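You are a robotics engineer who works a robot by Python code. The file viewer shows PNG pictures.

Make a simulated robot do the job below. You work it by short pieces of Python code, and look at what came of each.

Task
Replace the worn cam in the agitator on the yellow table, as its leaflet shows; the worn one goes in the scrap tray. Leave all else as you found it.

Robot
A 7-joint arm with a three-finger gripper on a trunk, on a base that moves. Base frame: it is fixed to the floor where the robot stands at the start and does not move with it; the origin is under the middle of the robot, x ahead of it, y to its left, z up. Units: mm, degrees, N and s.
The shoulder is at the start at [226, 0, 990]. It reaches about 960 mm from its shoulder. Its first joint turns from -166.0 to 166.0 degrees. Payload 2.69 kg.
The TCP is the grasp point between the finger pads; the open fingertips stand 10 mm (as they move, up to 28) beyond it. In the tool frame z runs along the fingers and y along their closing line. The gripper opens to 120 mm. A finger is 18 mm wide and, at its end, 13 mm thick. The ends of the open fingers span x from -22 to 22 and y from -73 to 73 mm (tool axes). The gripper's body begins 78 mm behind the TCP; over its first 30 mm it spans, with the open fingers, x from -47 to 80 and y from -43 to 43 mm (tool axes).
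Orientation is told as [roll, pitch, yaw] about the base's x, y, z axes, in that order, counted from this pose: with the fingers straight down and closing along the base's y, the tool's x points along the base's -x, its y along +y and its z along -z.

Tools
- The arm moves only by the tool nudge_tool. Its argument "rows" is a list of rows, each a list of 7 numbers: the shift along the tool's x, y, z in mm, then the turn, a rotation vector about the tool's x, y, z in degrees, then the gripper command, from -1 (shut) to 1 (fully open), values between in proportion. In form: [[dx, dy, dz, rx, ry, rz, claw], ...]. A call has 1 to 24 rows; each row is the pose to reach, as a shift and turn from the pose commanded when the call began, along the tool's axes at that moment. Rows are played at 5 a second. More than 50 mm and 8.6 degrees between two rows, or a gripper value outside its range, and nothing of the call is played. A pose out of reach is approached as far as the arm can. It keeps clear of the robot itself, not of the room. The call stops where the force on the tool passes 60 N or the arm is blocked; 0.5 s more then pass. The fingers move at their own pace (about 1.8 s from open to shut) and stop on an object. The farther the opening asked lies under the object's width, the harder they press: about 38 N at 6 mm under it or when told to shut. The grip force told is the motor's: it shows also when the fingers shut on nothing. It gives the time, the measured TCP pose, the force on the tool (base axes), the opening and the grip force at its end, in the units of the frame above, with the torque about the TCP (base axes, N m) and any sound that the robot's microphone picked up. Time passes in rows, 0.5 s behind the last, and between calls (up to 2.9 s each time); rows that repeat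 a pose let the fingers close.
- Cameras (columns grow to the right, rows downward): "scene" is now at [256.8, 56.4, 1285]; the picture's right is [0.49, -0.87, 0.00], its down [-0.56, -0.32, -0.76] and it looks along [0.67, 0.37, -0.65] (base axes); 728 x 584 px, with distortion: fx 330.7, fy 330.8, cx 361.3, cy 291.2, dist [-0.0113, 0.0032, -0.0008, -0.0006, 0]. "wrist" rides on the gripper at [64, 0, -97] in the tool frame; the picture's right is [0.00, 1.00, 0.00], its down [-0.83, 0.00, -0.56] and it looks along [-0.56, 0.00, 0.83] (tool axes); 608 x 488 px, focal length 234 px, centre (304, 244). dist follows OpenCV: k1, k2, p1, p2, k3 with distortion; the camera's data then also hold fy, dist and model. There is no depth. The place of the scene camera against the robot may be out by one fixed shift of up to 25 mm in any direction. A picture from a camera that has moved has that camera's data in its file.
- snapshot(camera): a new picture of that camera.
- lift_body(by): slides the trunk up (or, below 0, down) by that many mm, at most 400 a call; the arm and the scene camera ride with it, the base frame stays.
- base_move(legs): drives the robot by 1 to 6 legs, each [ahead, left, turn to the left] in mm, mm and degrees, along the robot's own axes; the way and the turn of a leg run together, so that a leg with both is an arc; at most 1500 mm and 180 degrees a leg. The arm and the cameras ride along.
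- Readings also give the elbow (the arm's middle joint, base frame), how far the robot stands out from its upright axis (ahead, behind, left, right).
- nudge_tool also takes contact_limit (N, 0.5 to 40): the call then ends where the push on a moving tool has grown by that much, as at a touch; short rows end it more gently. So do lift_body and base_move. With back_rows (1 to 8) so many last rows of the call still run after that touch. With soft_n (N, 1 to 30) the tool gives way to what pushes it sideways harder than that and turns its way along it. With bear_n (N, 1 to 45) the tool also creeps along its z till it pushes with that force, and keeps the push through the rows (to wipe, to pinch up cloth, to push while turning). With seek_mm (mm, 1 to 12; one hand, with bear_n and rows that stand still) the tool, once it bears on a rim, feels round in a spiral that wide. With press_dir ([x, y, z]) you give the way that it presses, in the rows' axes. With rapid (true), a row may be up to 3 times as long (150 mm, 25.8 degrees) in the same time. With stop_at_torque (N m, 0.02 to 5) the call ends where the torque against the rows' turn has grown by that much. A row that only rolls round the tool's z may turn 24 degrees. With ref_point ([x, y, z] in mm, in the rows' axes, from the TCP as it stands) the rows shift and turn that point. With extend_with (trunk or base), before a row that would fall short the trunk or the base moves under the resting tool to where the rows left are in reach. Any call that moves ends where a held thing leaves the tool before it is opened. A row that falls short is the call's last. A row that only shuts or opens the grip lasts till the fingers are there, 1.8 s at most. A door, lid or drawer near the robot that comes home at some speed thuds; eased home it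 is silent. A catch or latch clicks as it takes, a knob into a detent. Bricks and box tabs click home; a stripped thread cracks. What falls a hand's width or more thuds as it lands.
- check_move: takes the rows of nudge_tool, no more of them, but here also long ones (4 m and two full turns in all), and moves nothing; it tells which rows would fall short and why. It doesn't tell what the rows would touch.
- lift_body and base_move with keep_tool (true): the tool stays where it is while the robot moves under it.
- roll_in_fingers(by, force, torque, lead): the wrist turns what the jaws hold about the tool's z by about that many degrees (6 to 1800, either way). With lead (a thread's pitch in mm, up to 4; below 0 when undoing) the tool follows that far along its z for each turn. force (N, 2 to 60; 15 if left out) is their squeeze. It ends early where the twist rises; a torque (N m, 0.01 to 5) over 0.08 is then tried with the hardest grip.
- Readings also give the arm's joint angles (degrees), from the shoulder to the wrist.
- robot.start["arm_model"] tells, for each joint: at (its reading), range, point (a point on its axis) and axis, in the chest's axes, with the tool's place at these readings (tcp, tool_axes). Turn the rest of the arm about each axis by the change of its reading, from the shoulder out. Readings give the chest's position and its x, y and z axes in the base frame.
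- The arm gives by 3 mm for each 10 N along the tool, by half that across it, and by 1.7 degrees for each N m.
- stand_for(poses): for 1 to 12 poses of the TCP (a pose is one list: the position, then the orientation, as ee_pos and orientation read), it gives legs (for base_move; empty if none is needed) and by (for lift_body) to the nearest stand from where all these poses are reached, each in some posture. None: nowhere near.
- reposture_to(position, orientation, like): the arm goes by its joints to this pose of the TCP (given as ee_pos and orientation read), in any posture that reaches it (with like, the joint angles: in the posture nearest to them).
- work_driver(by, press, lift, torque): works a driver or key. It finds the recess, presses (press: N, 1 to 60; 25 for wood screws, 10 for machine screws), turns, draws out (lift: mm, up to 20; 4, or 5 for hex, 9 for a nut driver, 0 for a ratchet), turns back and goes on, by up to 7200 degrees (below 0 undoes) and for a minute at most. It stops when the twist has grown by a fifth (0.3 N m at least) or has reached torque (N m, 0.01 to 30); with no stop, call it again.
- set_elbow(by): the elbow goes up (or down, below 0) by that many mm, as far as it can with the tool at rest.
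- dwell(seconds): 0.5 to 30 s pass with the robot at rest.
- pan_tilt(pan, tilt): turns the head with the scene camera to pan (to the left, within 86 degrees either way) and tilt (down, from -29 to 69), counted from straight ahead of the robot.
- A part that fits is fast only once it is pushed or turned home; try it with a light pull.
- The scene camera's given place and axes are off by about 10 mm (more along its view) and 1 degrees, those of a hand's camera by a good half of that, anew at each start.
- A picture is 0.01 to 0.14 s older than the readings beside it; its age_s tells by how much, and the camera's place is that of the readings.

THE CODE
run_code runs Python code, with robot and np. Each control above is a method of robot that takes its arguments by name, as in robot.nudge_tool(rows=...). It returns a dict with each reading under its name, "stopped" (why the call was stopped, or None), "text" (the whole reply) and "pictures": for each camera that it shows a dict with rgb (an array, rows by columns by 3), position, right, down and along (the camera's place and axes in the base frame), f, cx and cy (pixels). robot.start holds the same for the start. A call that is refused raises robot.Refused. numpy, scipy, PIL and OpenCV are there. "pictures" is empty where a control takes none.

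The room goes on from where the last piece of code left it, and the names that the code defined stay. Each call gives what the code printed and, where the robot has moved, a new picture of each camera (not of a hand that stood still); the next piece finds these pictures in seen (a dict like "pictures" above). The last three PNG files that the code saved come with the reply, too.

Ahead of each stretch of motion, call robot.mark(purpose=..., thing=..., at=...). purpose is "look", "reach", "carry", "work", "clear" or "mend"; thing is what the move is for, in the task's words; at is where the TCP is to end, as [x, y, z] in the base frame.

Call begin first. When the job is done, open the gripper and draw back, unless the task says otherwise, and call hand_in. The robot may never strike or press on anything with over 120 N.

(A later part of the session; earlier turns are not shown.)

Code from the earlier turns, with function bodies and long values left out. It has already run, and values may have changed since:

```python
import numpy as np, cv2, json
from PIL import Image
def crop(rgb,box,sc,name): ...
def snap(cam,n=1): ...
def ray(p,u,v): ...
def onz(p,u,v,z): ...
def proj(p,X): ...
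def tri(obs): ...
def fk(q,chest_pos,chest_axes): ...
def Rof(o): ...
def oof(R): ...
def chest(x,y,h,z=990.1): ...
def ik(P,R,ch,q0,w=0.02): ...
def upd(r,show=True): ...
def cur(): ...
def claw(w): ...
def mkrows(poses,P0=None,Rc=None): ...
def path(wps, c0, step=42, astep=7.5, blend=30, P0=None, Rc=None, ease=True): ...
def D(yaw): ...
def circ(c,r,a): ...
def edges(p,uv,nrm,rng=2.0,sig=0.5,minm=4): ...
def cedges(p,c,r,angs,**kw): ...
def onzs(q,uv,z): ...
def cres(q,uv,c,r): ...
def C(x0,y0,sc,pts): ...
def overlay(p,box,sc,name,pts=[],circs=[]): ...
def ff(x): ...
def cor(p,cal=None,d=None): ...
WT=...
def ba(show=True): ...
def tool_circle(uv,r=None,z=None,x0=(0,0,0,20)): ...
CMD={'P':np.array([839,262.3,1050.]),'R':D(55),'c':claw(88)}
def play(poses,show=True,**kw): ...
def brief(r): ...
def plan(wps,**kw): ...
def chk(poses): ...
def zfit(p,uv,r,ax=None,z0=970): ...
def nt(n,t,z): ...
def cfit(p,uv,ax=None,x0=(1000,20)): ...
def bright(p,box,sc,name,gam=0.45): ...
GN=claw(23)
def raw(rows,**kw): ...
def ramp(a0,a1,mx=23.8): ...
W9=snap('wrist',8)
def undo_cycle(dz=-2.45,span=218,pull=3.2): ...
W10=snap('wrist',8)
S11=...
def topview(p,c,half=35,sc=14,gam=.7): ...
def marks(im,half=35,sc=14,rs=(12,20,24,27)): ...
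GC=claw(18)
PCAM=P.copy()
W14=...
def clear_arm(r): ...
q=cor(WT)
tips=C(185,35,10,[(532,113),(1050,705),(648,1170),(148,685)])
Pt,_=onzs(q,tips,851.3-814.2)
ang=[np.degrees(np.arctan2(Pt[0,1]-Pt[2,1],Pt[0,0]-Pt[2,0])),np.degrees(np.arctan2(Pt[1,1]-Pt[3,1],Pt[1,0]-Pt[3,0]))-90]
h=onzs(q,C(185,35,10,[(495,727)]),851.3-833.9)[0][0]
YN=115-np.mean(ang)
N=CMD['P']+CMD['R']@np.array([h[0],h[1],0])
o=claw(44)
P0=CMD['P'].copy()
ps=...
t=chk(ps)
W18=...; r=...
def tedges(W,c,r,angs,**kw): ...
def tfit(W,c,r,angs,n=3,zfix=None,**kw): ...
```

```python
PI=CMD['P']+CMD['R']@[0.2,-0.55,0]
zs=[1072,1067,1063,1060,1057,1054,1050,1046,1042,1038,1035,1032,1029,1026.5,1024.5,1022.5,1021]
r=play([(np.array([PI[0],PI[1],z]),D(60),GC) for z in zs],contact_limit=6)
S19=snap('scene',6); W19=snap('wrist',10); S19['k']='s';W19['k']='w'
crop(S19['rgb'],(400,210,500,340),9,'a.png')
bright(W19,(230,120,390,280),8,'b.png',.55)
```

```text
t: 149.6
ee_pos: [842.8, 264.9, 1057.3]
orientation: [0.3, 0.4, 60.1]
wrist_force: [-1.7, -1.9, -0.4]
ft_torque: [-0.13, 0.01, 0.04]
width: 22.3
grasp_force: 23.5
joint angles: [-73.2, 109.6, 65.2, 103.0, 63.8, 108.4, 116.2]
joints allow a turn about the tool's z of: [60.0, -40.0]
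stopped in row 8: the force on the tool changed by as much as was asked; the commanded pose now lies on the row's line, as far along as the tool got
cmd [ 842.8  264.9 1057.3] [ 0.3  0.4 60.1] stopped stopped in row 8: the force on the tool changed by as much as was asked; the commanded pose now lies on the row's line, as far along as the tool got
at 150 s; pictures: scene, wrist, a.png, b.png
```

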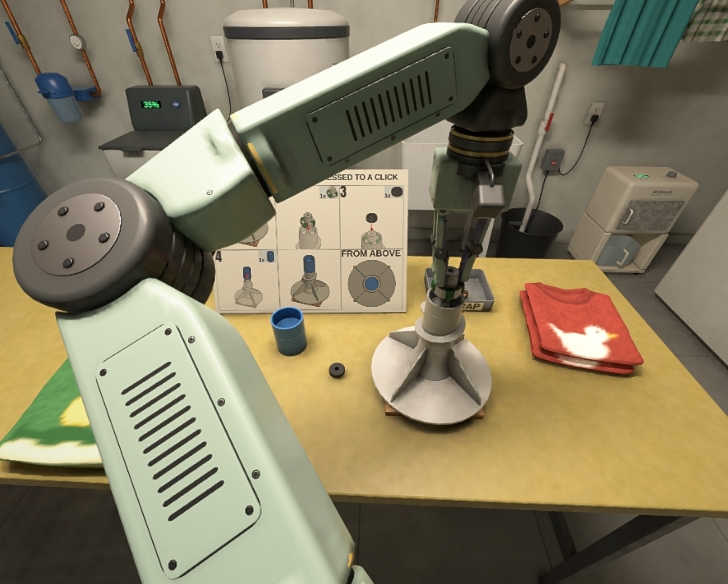

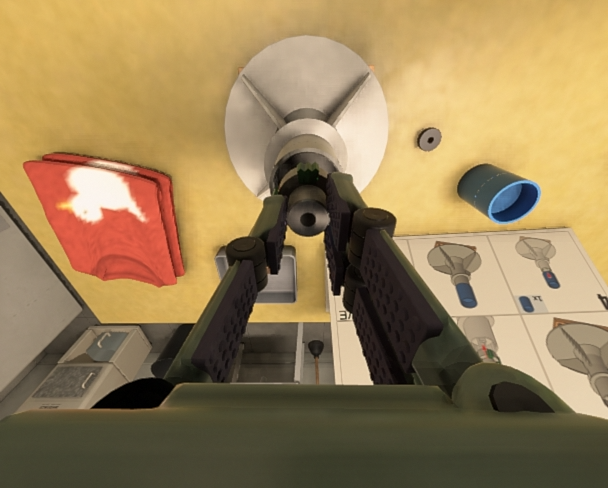

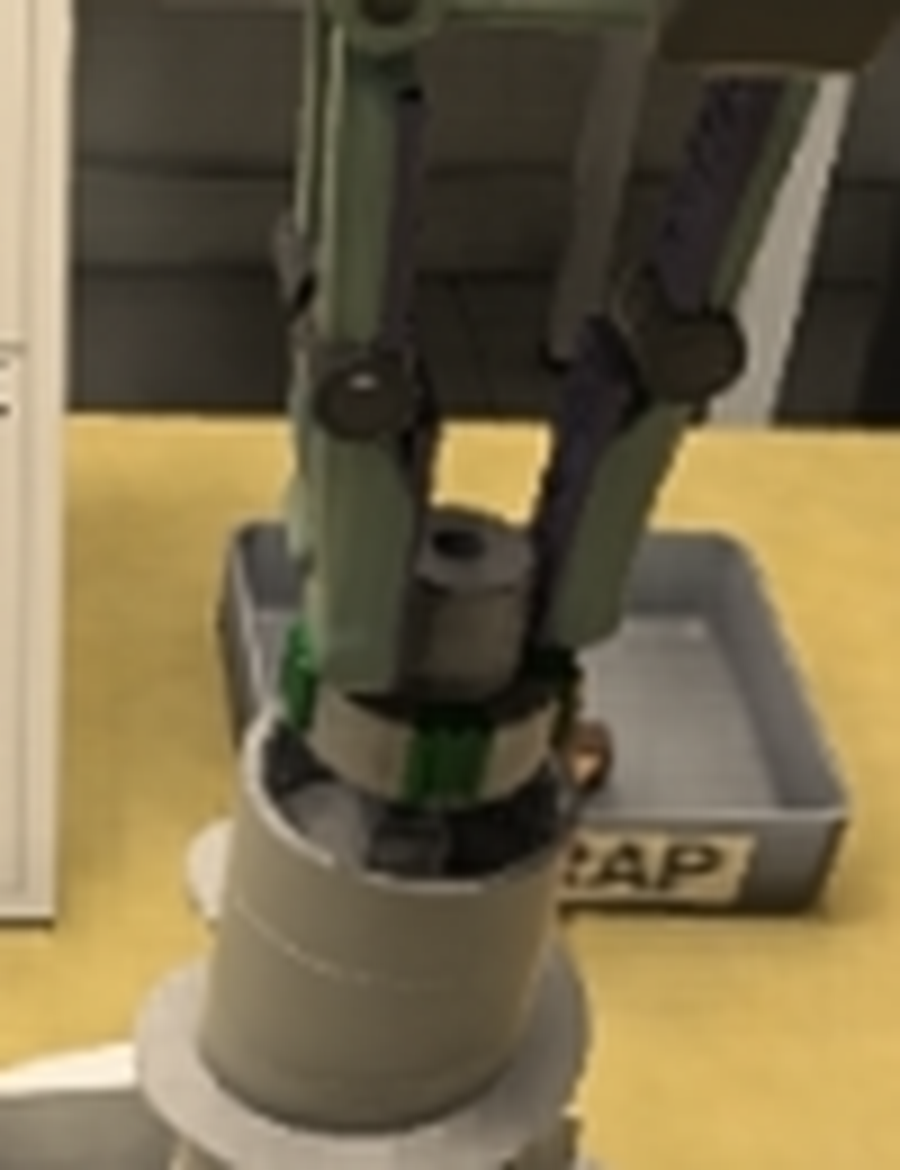

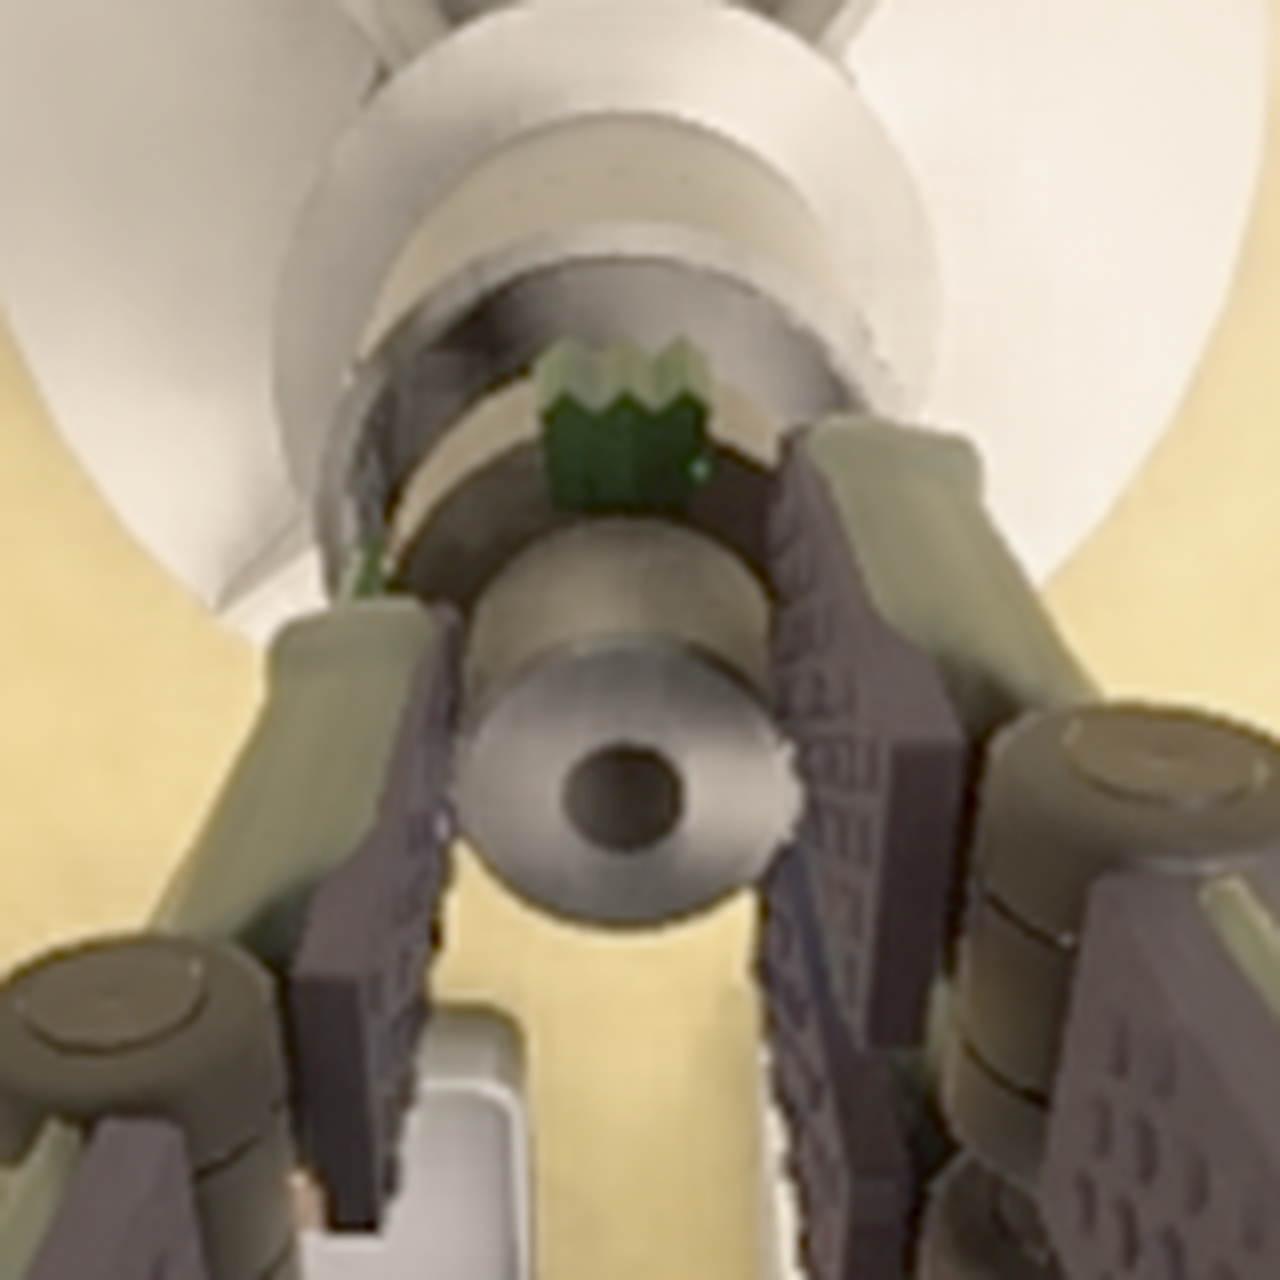

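```python
print(tool_circle(C(230,120,8,[(620,222),(470,262),(770,265),(370,358),(870,358),(310,500)]),r=26.8,z=1057.3-992.4,x0=(0,0,65,27)))
print(tool_circle(C(230,120,8,[(620,222),(470,262),(770,265),(370,358),(870,358),(310,500)]),r=26.8,x0=(0,0,65,27)))
print('rim in',tfit(W19,[1,0,64.9],23.3,np.arange(-50,51,5),rng=1.5,minm=4,zfix=64.9))
print('skirt',tfit(W19,[0,0,1057-826],104.7,np.arange(-120,121,6),rng=2.5,minm=8))
print('cam disc bottom',tool_circle(C(230,120,8,[(520,380),(430,465),(392,535),(725,385),(775,420)]),z=50.5,x0=(0,0,50,20)))
print('cam disc top',tool_circle(C(230,120,8,[(530,440),(445,497),(400,570),(720,442),(770,470)]),z=38,x0=(0,0,38,20)))
r_=robot.dwell(seconds=0.5) if False else None
```

```text
(array([ 0.21,  0.15, 64.9 , 26.8 ]), np.float64(0.37))
(array([ 0.6 ,  0.21, 62.69, 26.8 ]), np.float64(0.36))
rim in (array([ 1.46,  0.84, 64.9 ]), np.float64(0.2), 21)
skirt (array([ -1.27,  -0.32, 230.06]), np.float64(0.2), 40)
cam disc bottom (array([ 1.16,  0.38, 50.5 , 18.93]), np.float64(0.32))
cam disc top (array([ 1.09,  0.6 , 38.  , 18.17]), np.float64(0.03))
at 150 s; pictures: none, as the robot has not moved
```

```python
CMD['P']=np.array([PI[0],PI[1],1057.3]); CMD['R']=D(60)
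PI=PI+[-0.7,-0.6,0]
zs=[1056.5,1054.5,1052,1049,1046,1043,1040,1037,1034.5,1032,1030,1028,1026,1024,1022,1020.5]
r=play([(np.array([PI[0],PI[1],z]),D(60),GC) for z in zs],contact_limit=8)
S19=snap('scene',6); W19=snap('wrist',10); S19['k']='s';W19['k']='w'
crop(S19['rgb'],(400,210,500,340),9,'a.png')
bright(W19,(230,120,390,280),8,'b.png',.55)
```

```text
t: 153.3
ee_pos: [841.6, 264.0, 1026.4]
orientation: [0.1, -0.1, 60.2]
wrist_force: [0.1, 0.4, 0.9]
ft_torque: [0.01, -0.02, -0.01]
width: 22.3
grasp_force: 24.3
joint angles: [-74.2, 107.1, 66.9, 106.8, 66.2, 105.9, 115.1]
joints allow a turn about the tool's z of: [60.0, -50.0]
stopped in row 16: the force on the tool changed by as much as was asked; the commanded pose now lies on the row's line, as far along as the tool got
cmd [ 841.6  264.  1026.4] [ 0.1 -0.1 60.2] stopped stopped in row 16: the force on the tool changed by as much as was asked; the commanded pose now lies on the row's line, as far along as the tool got
at 153 s; pictures: scene, wrist, a.png, b.png
```

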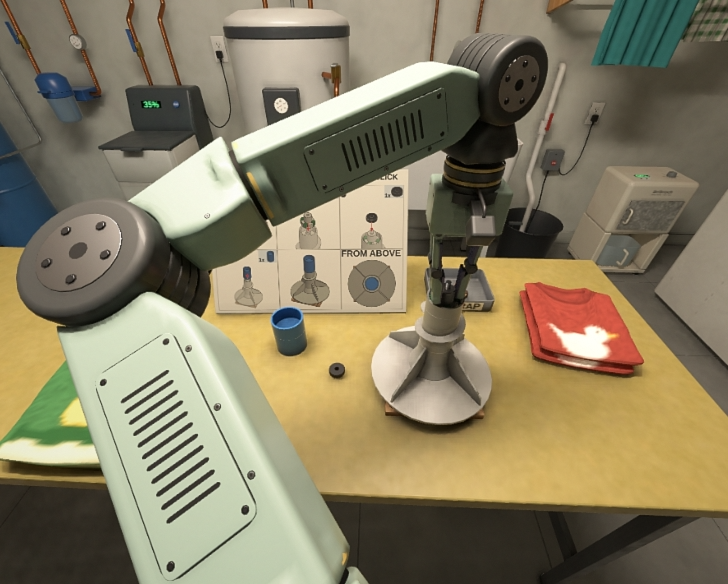

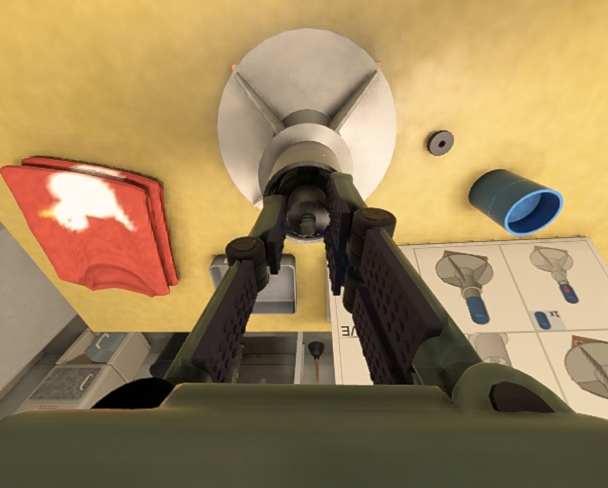

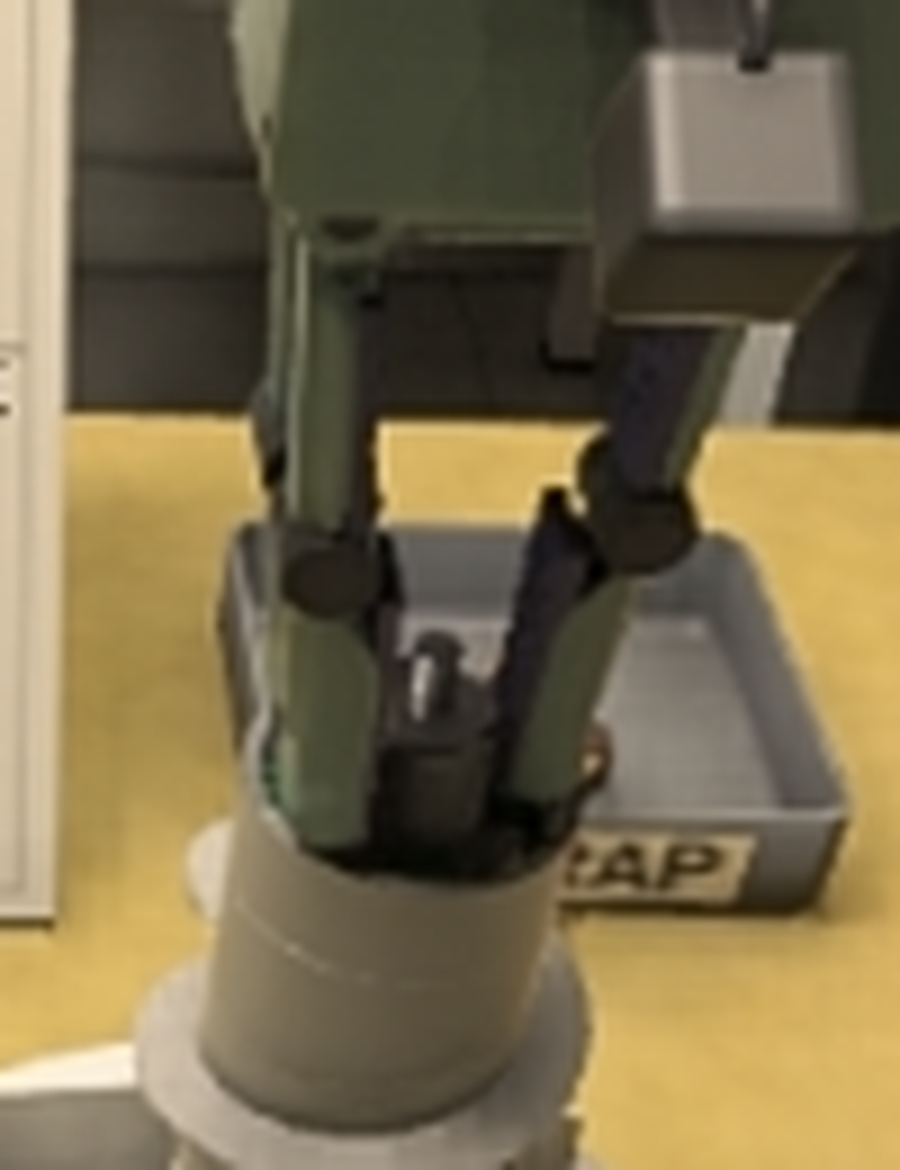

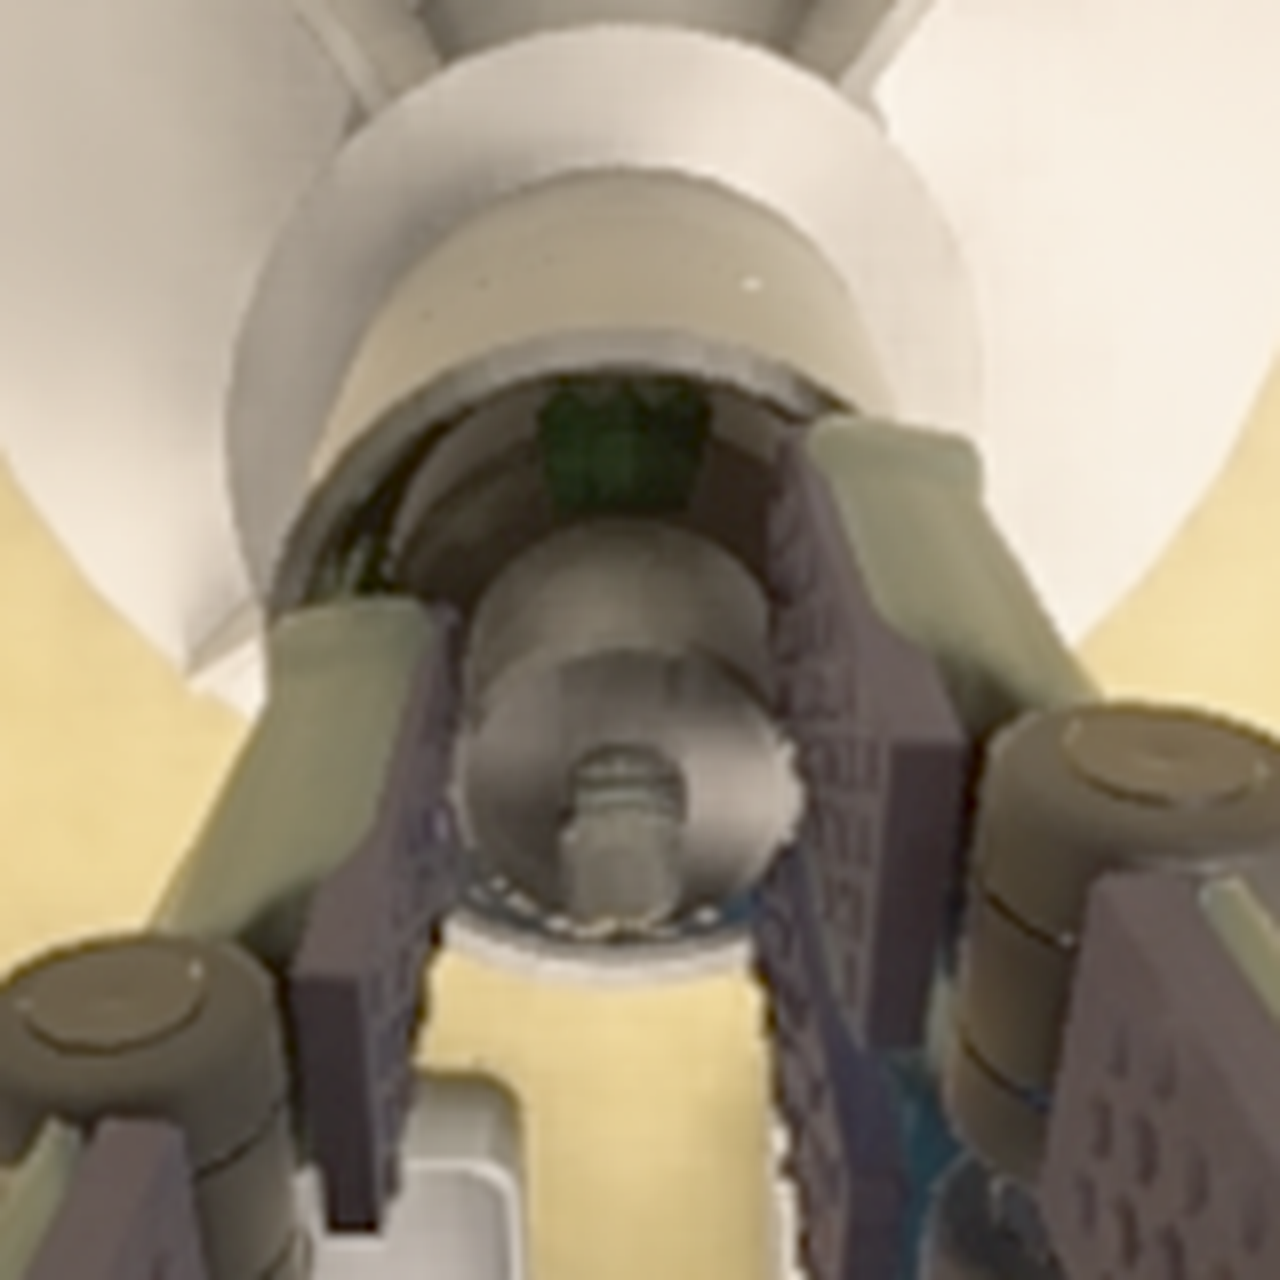

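```python
CMD['P']=np.array([PI[0],PI[1],1026.4]); CMD['R']=D(60)
P0=CMD['P'].copy(); o=claw(44)
robot.mark(purpose='clear',thing='new cam',at=(P0+[0,0,45]).tolist())
r=play([(P0,D(60),o)],show=False); print(r['wrist_force'],r.get('heard'))
N=np.array([694.0,348.3,0])
ps=plan([(P0+[0,0,45],D(62),o),((768,306,1066),D(84),o),(N+[0,0,915],D(140),o),(N+[0,0,830.3],D(150),o)],step=36,astep=8.2,blend=18)
print(np.array([p[0] for p in ps]).round())
t=chk(ps)
if 'every row' in t:
    robot.mark(purpose='reach',thing='nut',at=(N+[0,0,830]).tolist())
    r=play(ps)
    S20=snap('scene',8); W20=snap('wrist',10); S20['k']='s';W20['k']='w'
    a=Image.fromarray(S11['rgb']).crop((415,270,480,335)).resize((780,780),Image.LANCZOS); b=Image.fromarray(S20['rgb']).crop((415,270,480,335)).resize((780,780),Image.LANCZOS)
    Image.fromarray(np.hstack([np.array(a),np.array(b)])).save('a.png')
    bright(W20,(230,120,390,280),8,'b.png',.7)
```

```text
[0.4, -0.3, 0.3] None
[[ 839.  265. 1041.]
 [ 837.  266. 1066.]
 [ 814.  279. 1070.]
 [ 788.  294. 1068.]
 [ 766.  307. 1060.]
 [ 755.  314. 1039.]
 [ 744.  320. 1017.]
 [ 733.  326.  995.]
 [ 722.  332.  973.]
 [ 712.  338.  951.]
 [ 701.  344.  929.]
 [ 694.  348.  902.]
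 [ 694.  348.  866.]
 [ 694.  348.  841.]
 [ 694.  348.  830.]]
15 every row is in reach
t: 157.5
ee_pos: [695.5, 347.9, 830.9]
orientation: [0.4, -0.3, 150.3]
wrist_force: [-0.5, -0.3, 0.7]
ft_torque: [0.01, 0.0, 0.02]
width: 44.3
grasp_force: 0.0
joint angles: [-97.9, 99.1, 90.5, 116.5, 82.0, 86.0, 46.3]
joints allow a turn about the tool's z of: [120.0, -180.0]
cmd [694.  348.3 830.3] [  0.   0. 150.] stopped None
at 158 s; pictures: scene, wrist, a.png, b.png
```

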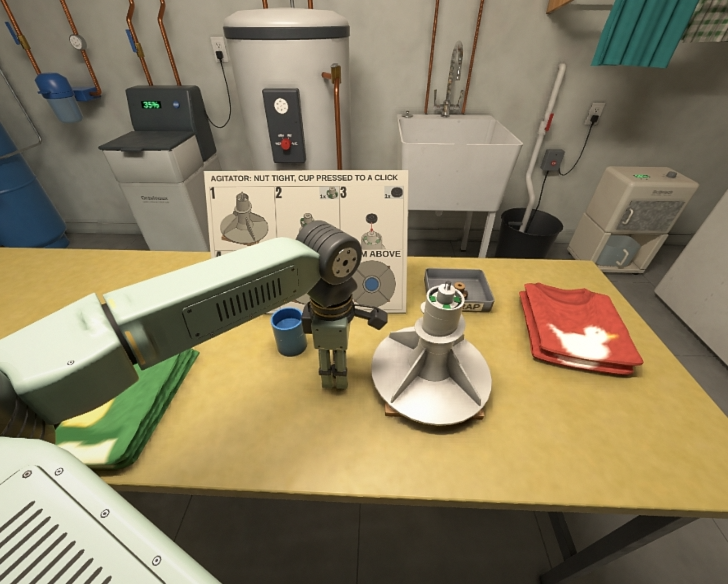

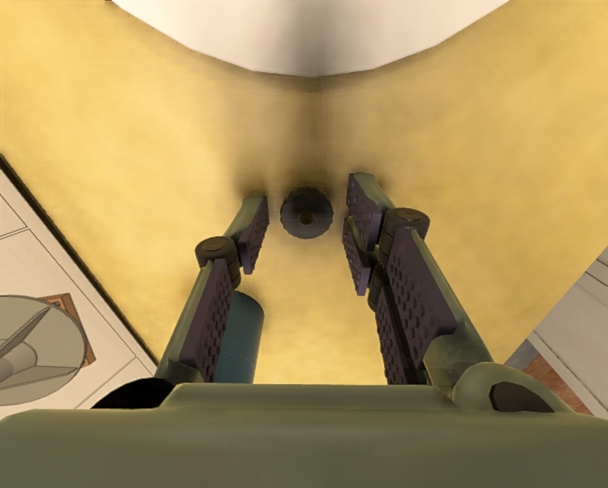

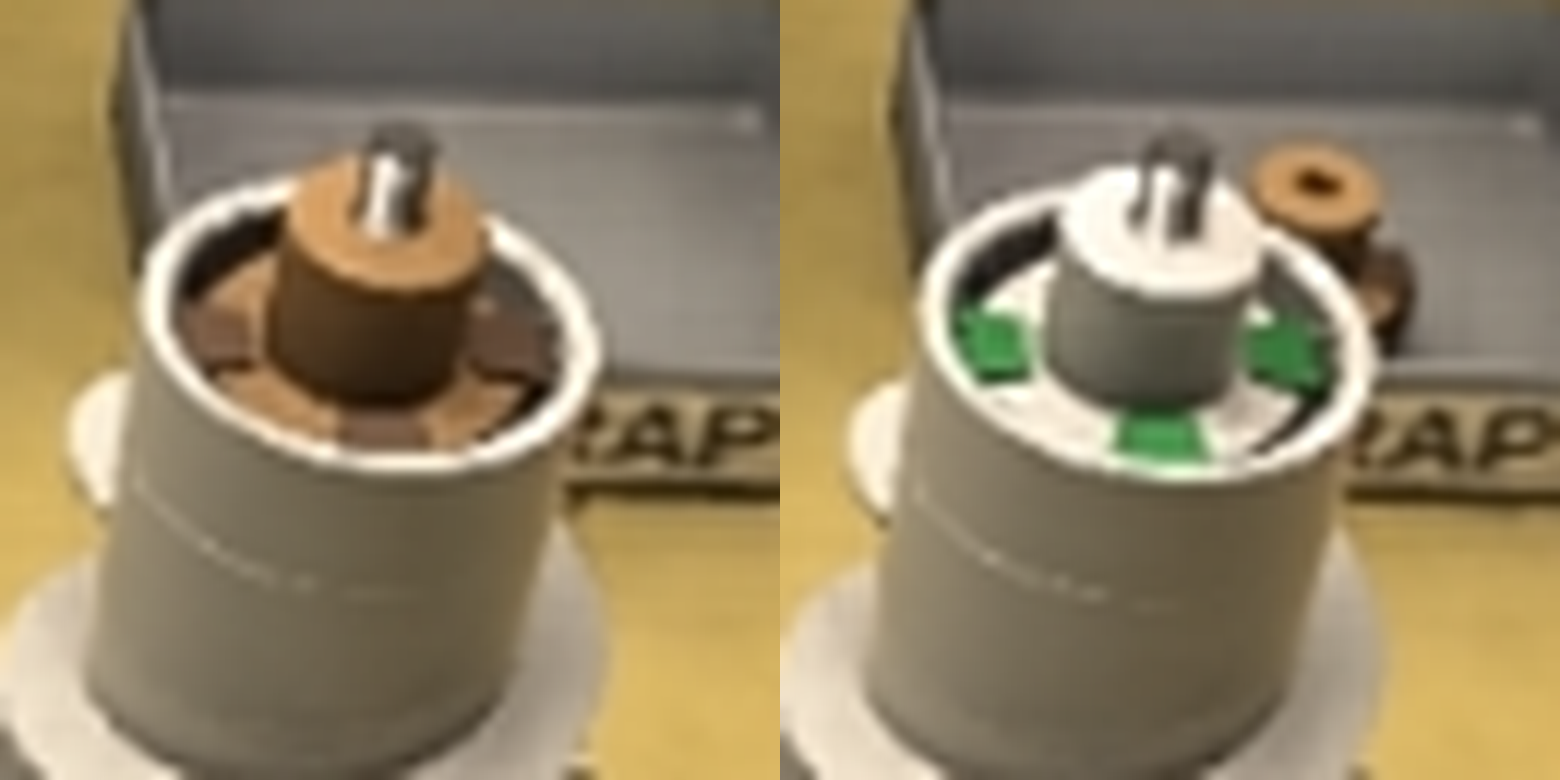

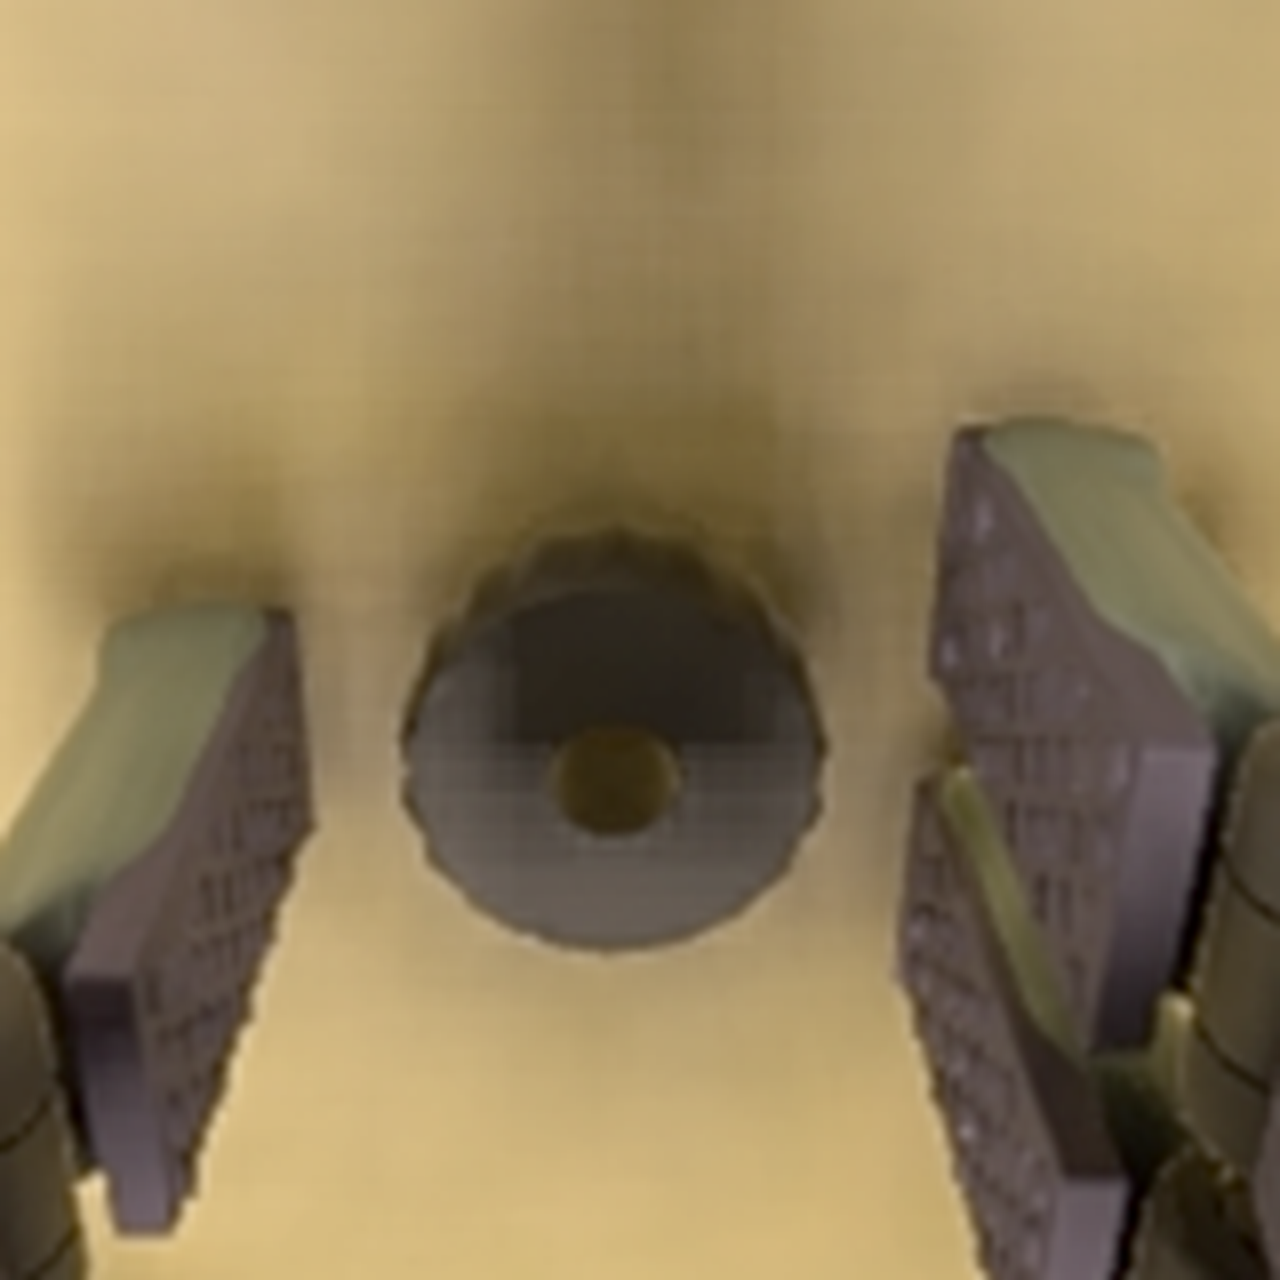

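```python
P=CMD['P']+CMD['R']@[0.9,0,0]
robot.mark(purpose='reach',thing='nut',at=P.tolist())
r=play([(P,D(150),claw(40)),(P,D(150),GN)])
A=np.array([839.6,264.1,0])
ps=plan([(P+[0,0,85],D(162),GN),((768,306,1075),D(220),GN),(A+[0,0,1075],D(248),GN),(A+[0,0,1056],D(250),GN)],step=34,astep=8.2,blend=18)
print(np.array([p[0] for p in ps]).round())
t=chk(ps)
if 'every row' in t and abs(r['width']-28.6)<2:
    robot.mark(purpose='carry',thing='nut',at=(A+[0,0,1046]).tolist())
    r=play(ps)
    S21=snap('scene',8); W21=snap('wrist',10); S21['k']='s';W21['k']='w'
    crop(S21['rgb'],(400,210,500,340),9,'a.png')
    bright(W21,(230,120,390,280),8,'b.png',.6)
```

```text
t: 159.0
ee_pos: [696.5, 348.8, 831.1]
orientation: [0.4, -0.3, 150.3]
wrist_force: [0.9, 0.2, -1.1]
ft_torque: [0.0, 0.01, 0.01]
width: 29.1
grasp_force: 34.1
joint angles: [-97.8, 99.1, 90.5, 116.5, 82.0, 86.0, 46.1]
joints allow a turn about the tool's z of: [120.0, -180.0]
cmd [694.8 347.8 830.3] [  0.   0. 150.] stopped None

[[ 695.  348.  843.]
 [ 695.  348.  869.]
 [ 695.  348.  902.]
 [ 701.  345.  928.]
 [ 710.  339.  949.]
 [ 720.  333.  971.]
 [ 730.  328.  992.]
 [ 740.  322. 1014.]
 [ 750.  316. 1035.]
 [ 760.  311. 1057.]
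 [ 772.  304. 1074.]
 [ 791.  292. 1075.]
 [ 811.  281. 1075.]
 [ 831.  269. 1075.]
 [ 840.  264. 1066.]
 [ 840.  264. 1056.]]
16 every row is in reach
t: 162.6
ee_pos: [842.0, 265.2, 1054.8]
orientation: [-0.5, -0.2, -109.9]
wrist_force: [0.6, -1.0, -0.8]
ft_torque: [0.01, 0.04, 0.02]
width: 28.9
grasp_force: 35.7
joint angles: [-76.2, 116.1, 69.7, 103.2, 59.2, 102.1, -70.4]
joints allow a turn about the tool's z of: [250.0, 0.0]
cmd [ 839.6  264.1 1056. ] [   0.    0. -110.] stopped None
at 163 s; pictures: scene, wrist, a.png, b.png
```

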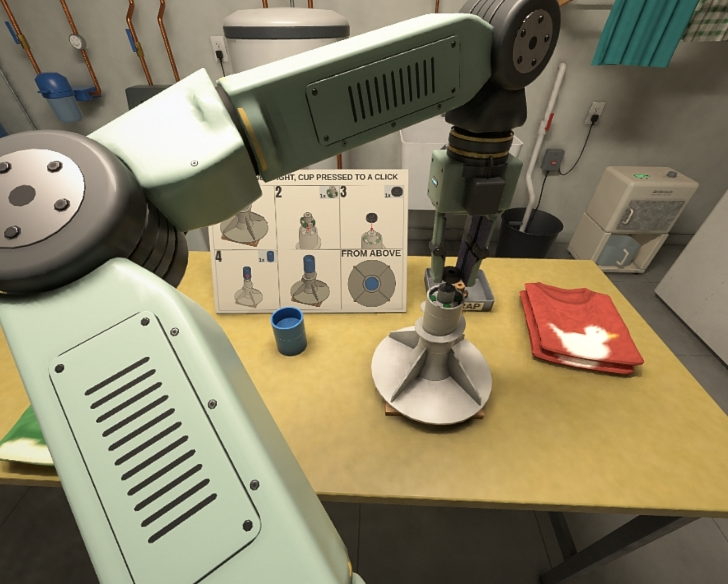

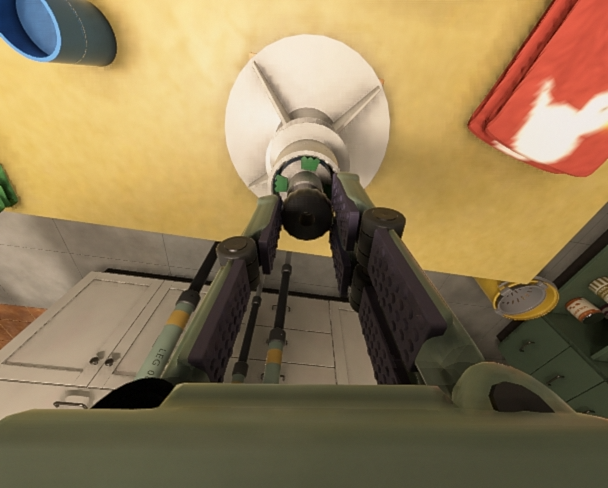

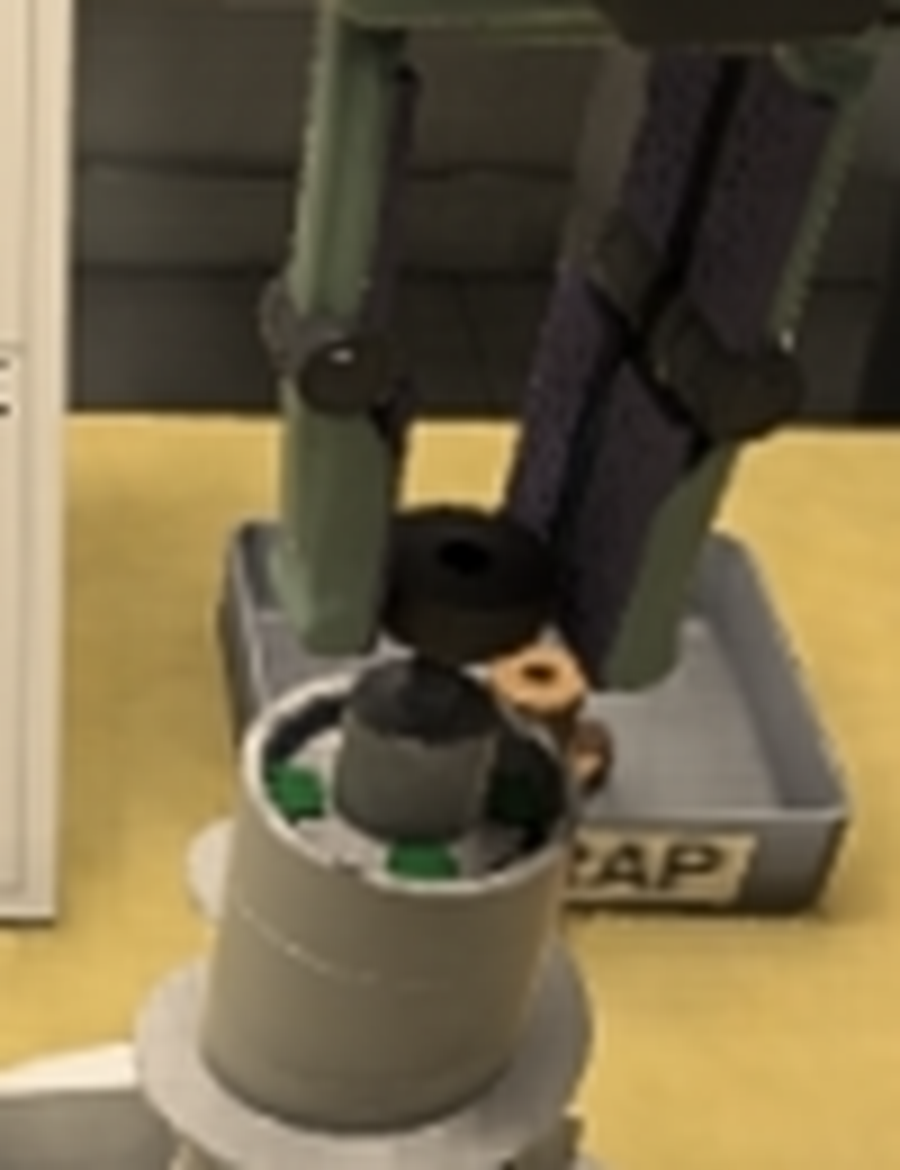

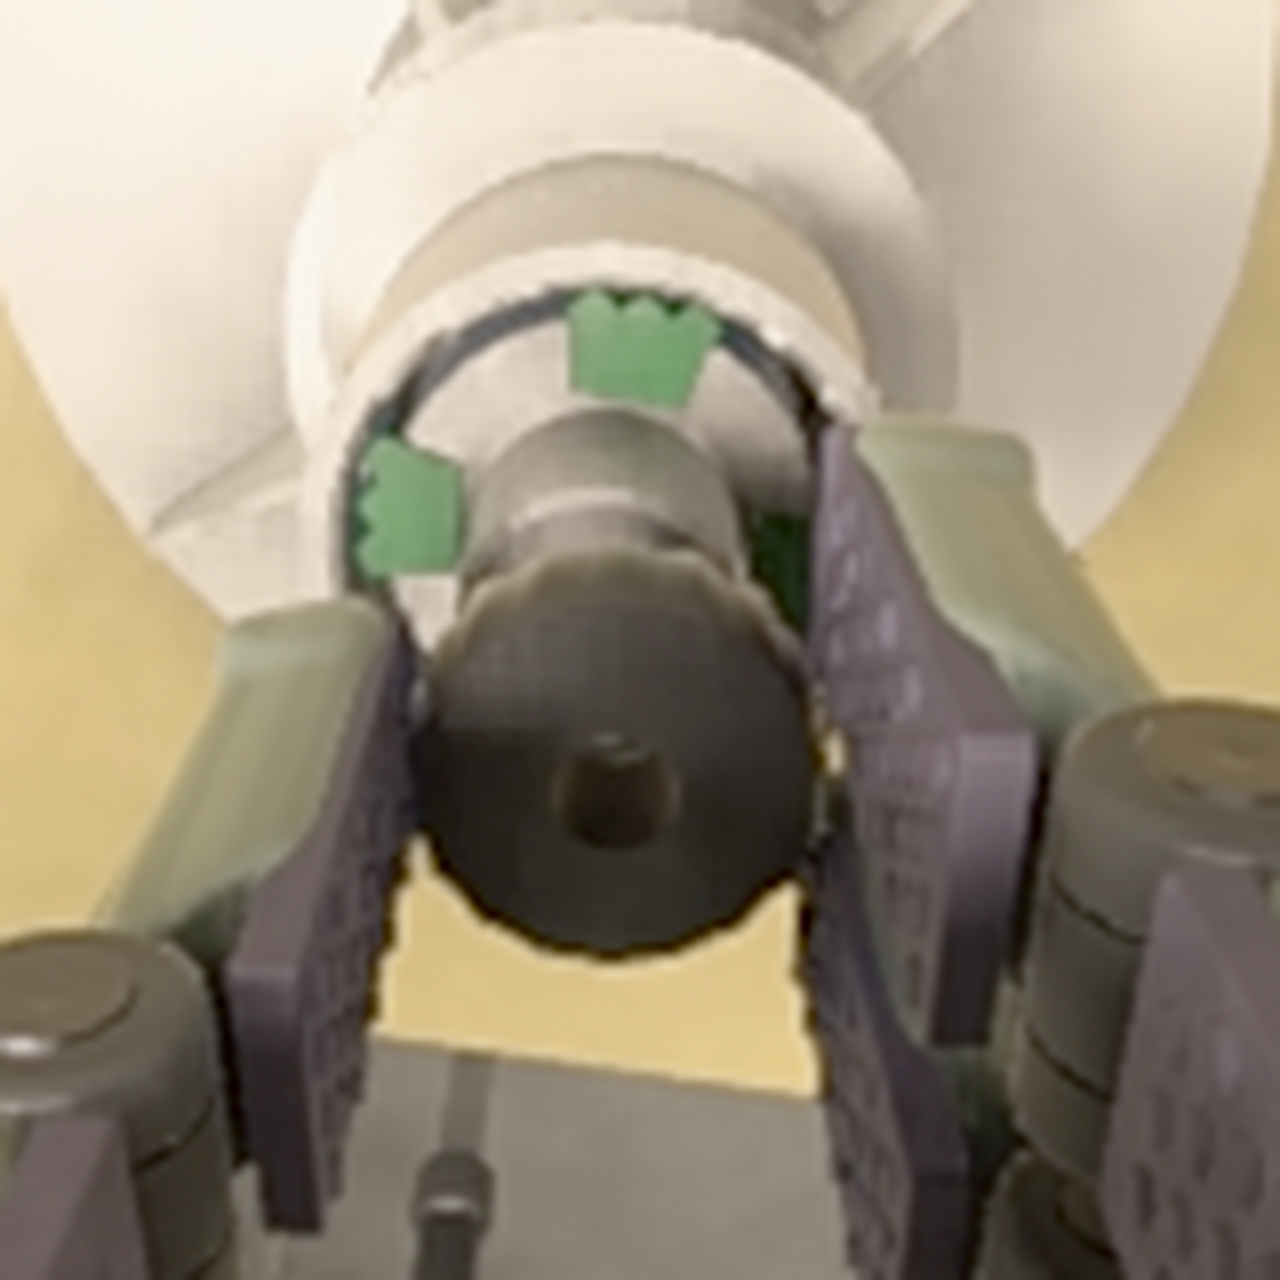

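```python
for nm,W,zt in (('threaded',W9,1041.6),('free',W10,1048),('now',W21,1055.3)):
    print(nm,'hub base',tfit(W,[0,0,zt-988.3],12.05,np.arange(-80,81,8),rng=1.5,minm=3,zfix=zt-988.3))
    print(nm,'rim out',tfit(W,[0,0,zt-992.4],26.8,np.arange(-60,61,5),rng=1.5,minm=3,zfix=zt-992.4))
    print(nm,'flight/barrel skirt',tfit(W,[0,0,zt-826],104.7,np.arange(-120,121,6),rng=2.5,minm=8))
    print(nm,'nut',tfit(W,[0,0,18.3],14.3,np.arange(130,231,5),rng=1.5,minm=8,zfix=18.3))
print(tool_circle(C(230,120,8,[(555,793),(680,793),(617,735),(617,850)]),z=18.5,x0=(0,0,18,4)))
```

```text
threaded hub base (array([-0.11,  0.33, 53.3 ]), np.float64(0.17), 21)
threaded rim out (array([ 0.25,  0.26, 49.2 ]), np.float64(0.3), 22)
threaded flight/barrel skirt (array([1.7000e-01, 3.9000e-01, 2.1473e+02]), np.float64(0.17), 41)
threaded nut (array([-0.41,  0.33, 18.3 ]), np.float64(0.15), 21)
free hub base (array([-0.36,  0.1 , 59.7 ]), np.float64(0.21), 21)
free rim out (array([-6.00e-02, -5.00e-02,  5.56e+01]), np.float64(0.15), 20)
free flight/barrel skirt (array([ -0.97,  -0.62, 221.92]), np.float64(0.16), 41)
free nut (array([-1.  ,  0.05, 18.3 ]), np.float64(0.15), 21)
now hub base (array([-0.76, -0.93, 67.  ]), np.float64(0.17), 21)
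now rim out (array([-0.77, -0.67, 62.9 ]), np.float64(0.27), 25)
now flight/barrel skirt (array([ -0.35,   0.39, 228.53]), np.float64(0.18), 41)
now nut (array([-0.06,  0.08, 18.3 ]), np.float64(0.2), 21)
(array([-0.46,  0.25, 18.5 ,  4.41]), np.float64(0.13))
at 163 s; pictures: none, as the robot has not moved
```

```python
PN=CMD['P']+CMD['R']@[-1.0,-0.9,0]; print(PN)
zs=[1054.5,1052.5,1050.5,1049,1047.5,1046,1044.5,1043,1041.5,1040]
r=play([(np.array([PN[0],PN[1],z]),D(250),GN) for z in zs],contact_limit=4)
CMD['P']=np.array([PN[0],PN[1],r['ee_pos'][2]]); CMD['R']=D(250)
S22=snap('scene',6); W22=snap('wrist',10); S22['k']='s';W22['k']='w'
crop(S22['rgb'],(400,210,500,340),9,'a.png')
bright(W22,(230,120,390,280),8,'b.png',.6)
zt=r['ee_pos'][2]; W=W22
print('hub base',tfit(W,[0,0,zt-988.3],12.05,np.arange(-80,81,8),rng=1.5,minm=3,zfix=zt-988.3))
print('skirt',tfit(W,[0,0,zt-826],104.7,np.arange(-120,121,6),rng=2.5,minm=8))
print('nut',tfit(W,[0,0,18.3],14.3,np.arange(130,231,5),rng=1.5,minm=8,zfix=18.3))
```

```text
[ 838.4122565   263.46812551 1056.        ]
t: 164.7
ee_pos: [841.1, 265.4, 1046.7]
orientation: [-0.3, -0.2, -110.0]
wrist_force: [-0.8, 0.4, 0.8]
ft_torque: [-0.02, 0.0, 0.01]
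width: 28.9
grasp_force: 36.0
joint angles: [-76.6, 115.5, 70.2, 104.4, 59.8, 101.3, -70.6]
joints allow a turn about the tool's z of: [250.0, 0.0]
stopped in row 8: the force on the tool changed by as much as was asked; the commanded pose now lies on the row's line, as far along as the tool got
cmd [ 841.1  265.4 1046.7] [  -0.3   -0.2 -110. ] stopped stopped in row 8: the force on the tool changed by as much as was asked; the commanded pose now lies on the row's line, as far along as the tool got

hub base (array([-1.70e-01,  2.00e-02,  5.84e+01]), np.float64(0.29), 21)
skirt (array([1.0000e-02, 1.2900e+00, 2.1965e+02]), np.float64(0.18), 41)
nut (array([ 0.12,  0.08, 18.3 ]), np.float64(0.16), 21)
at 165 s; pictures: scene, wrist, a.png, b.png
```

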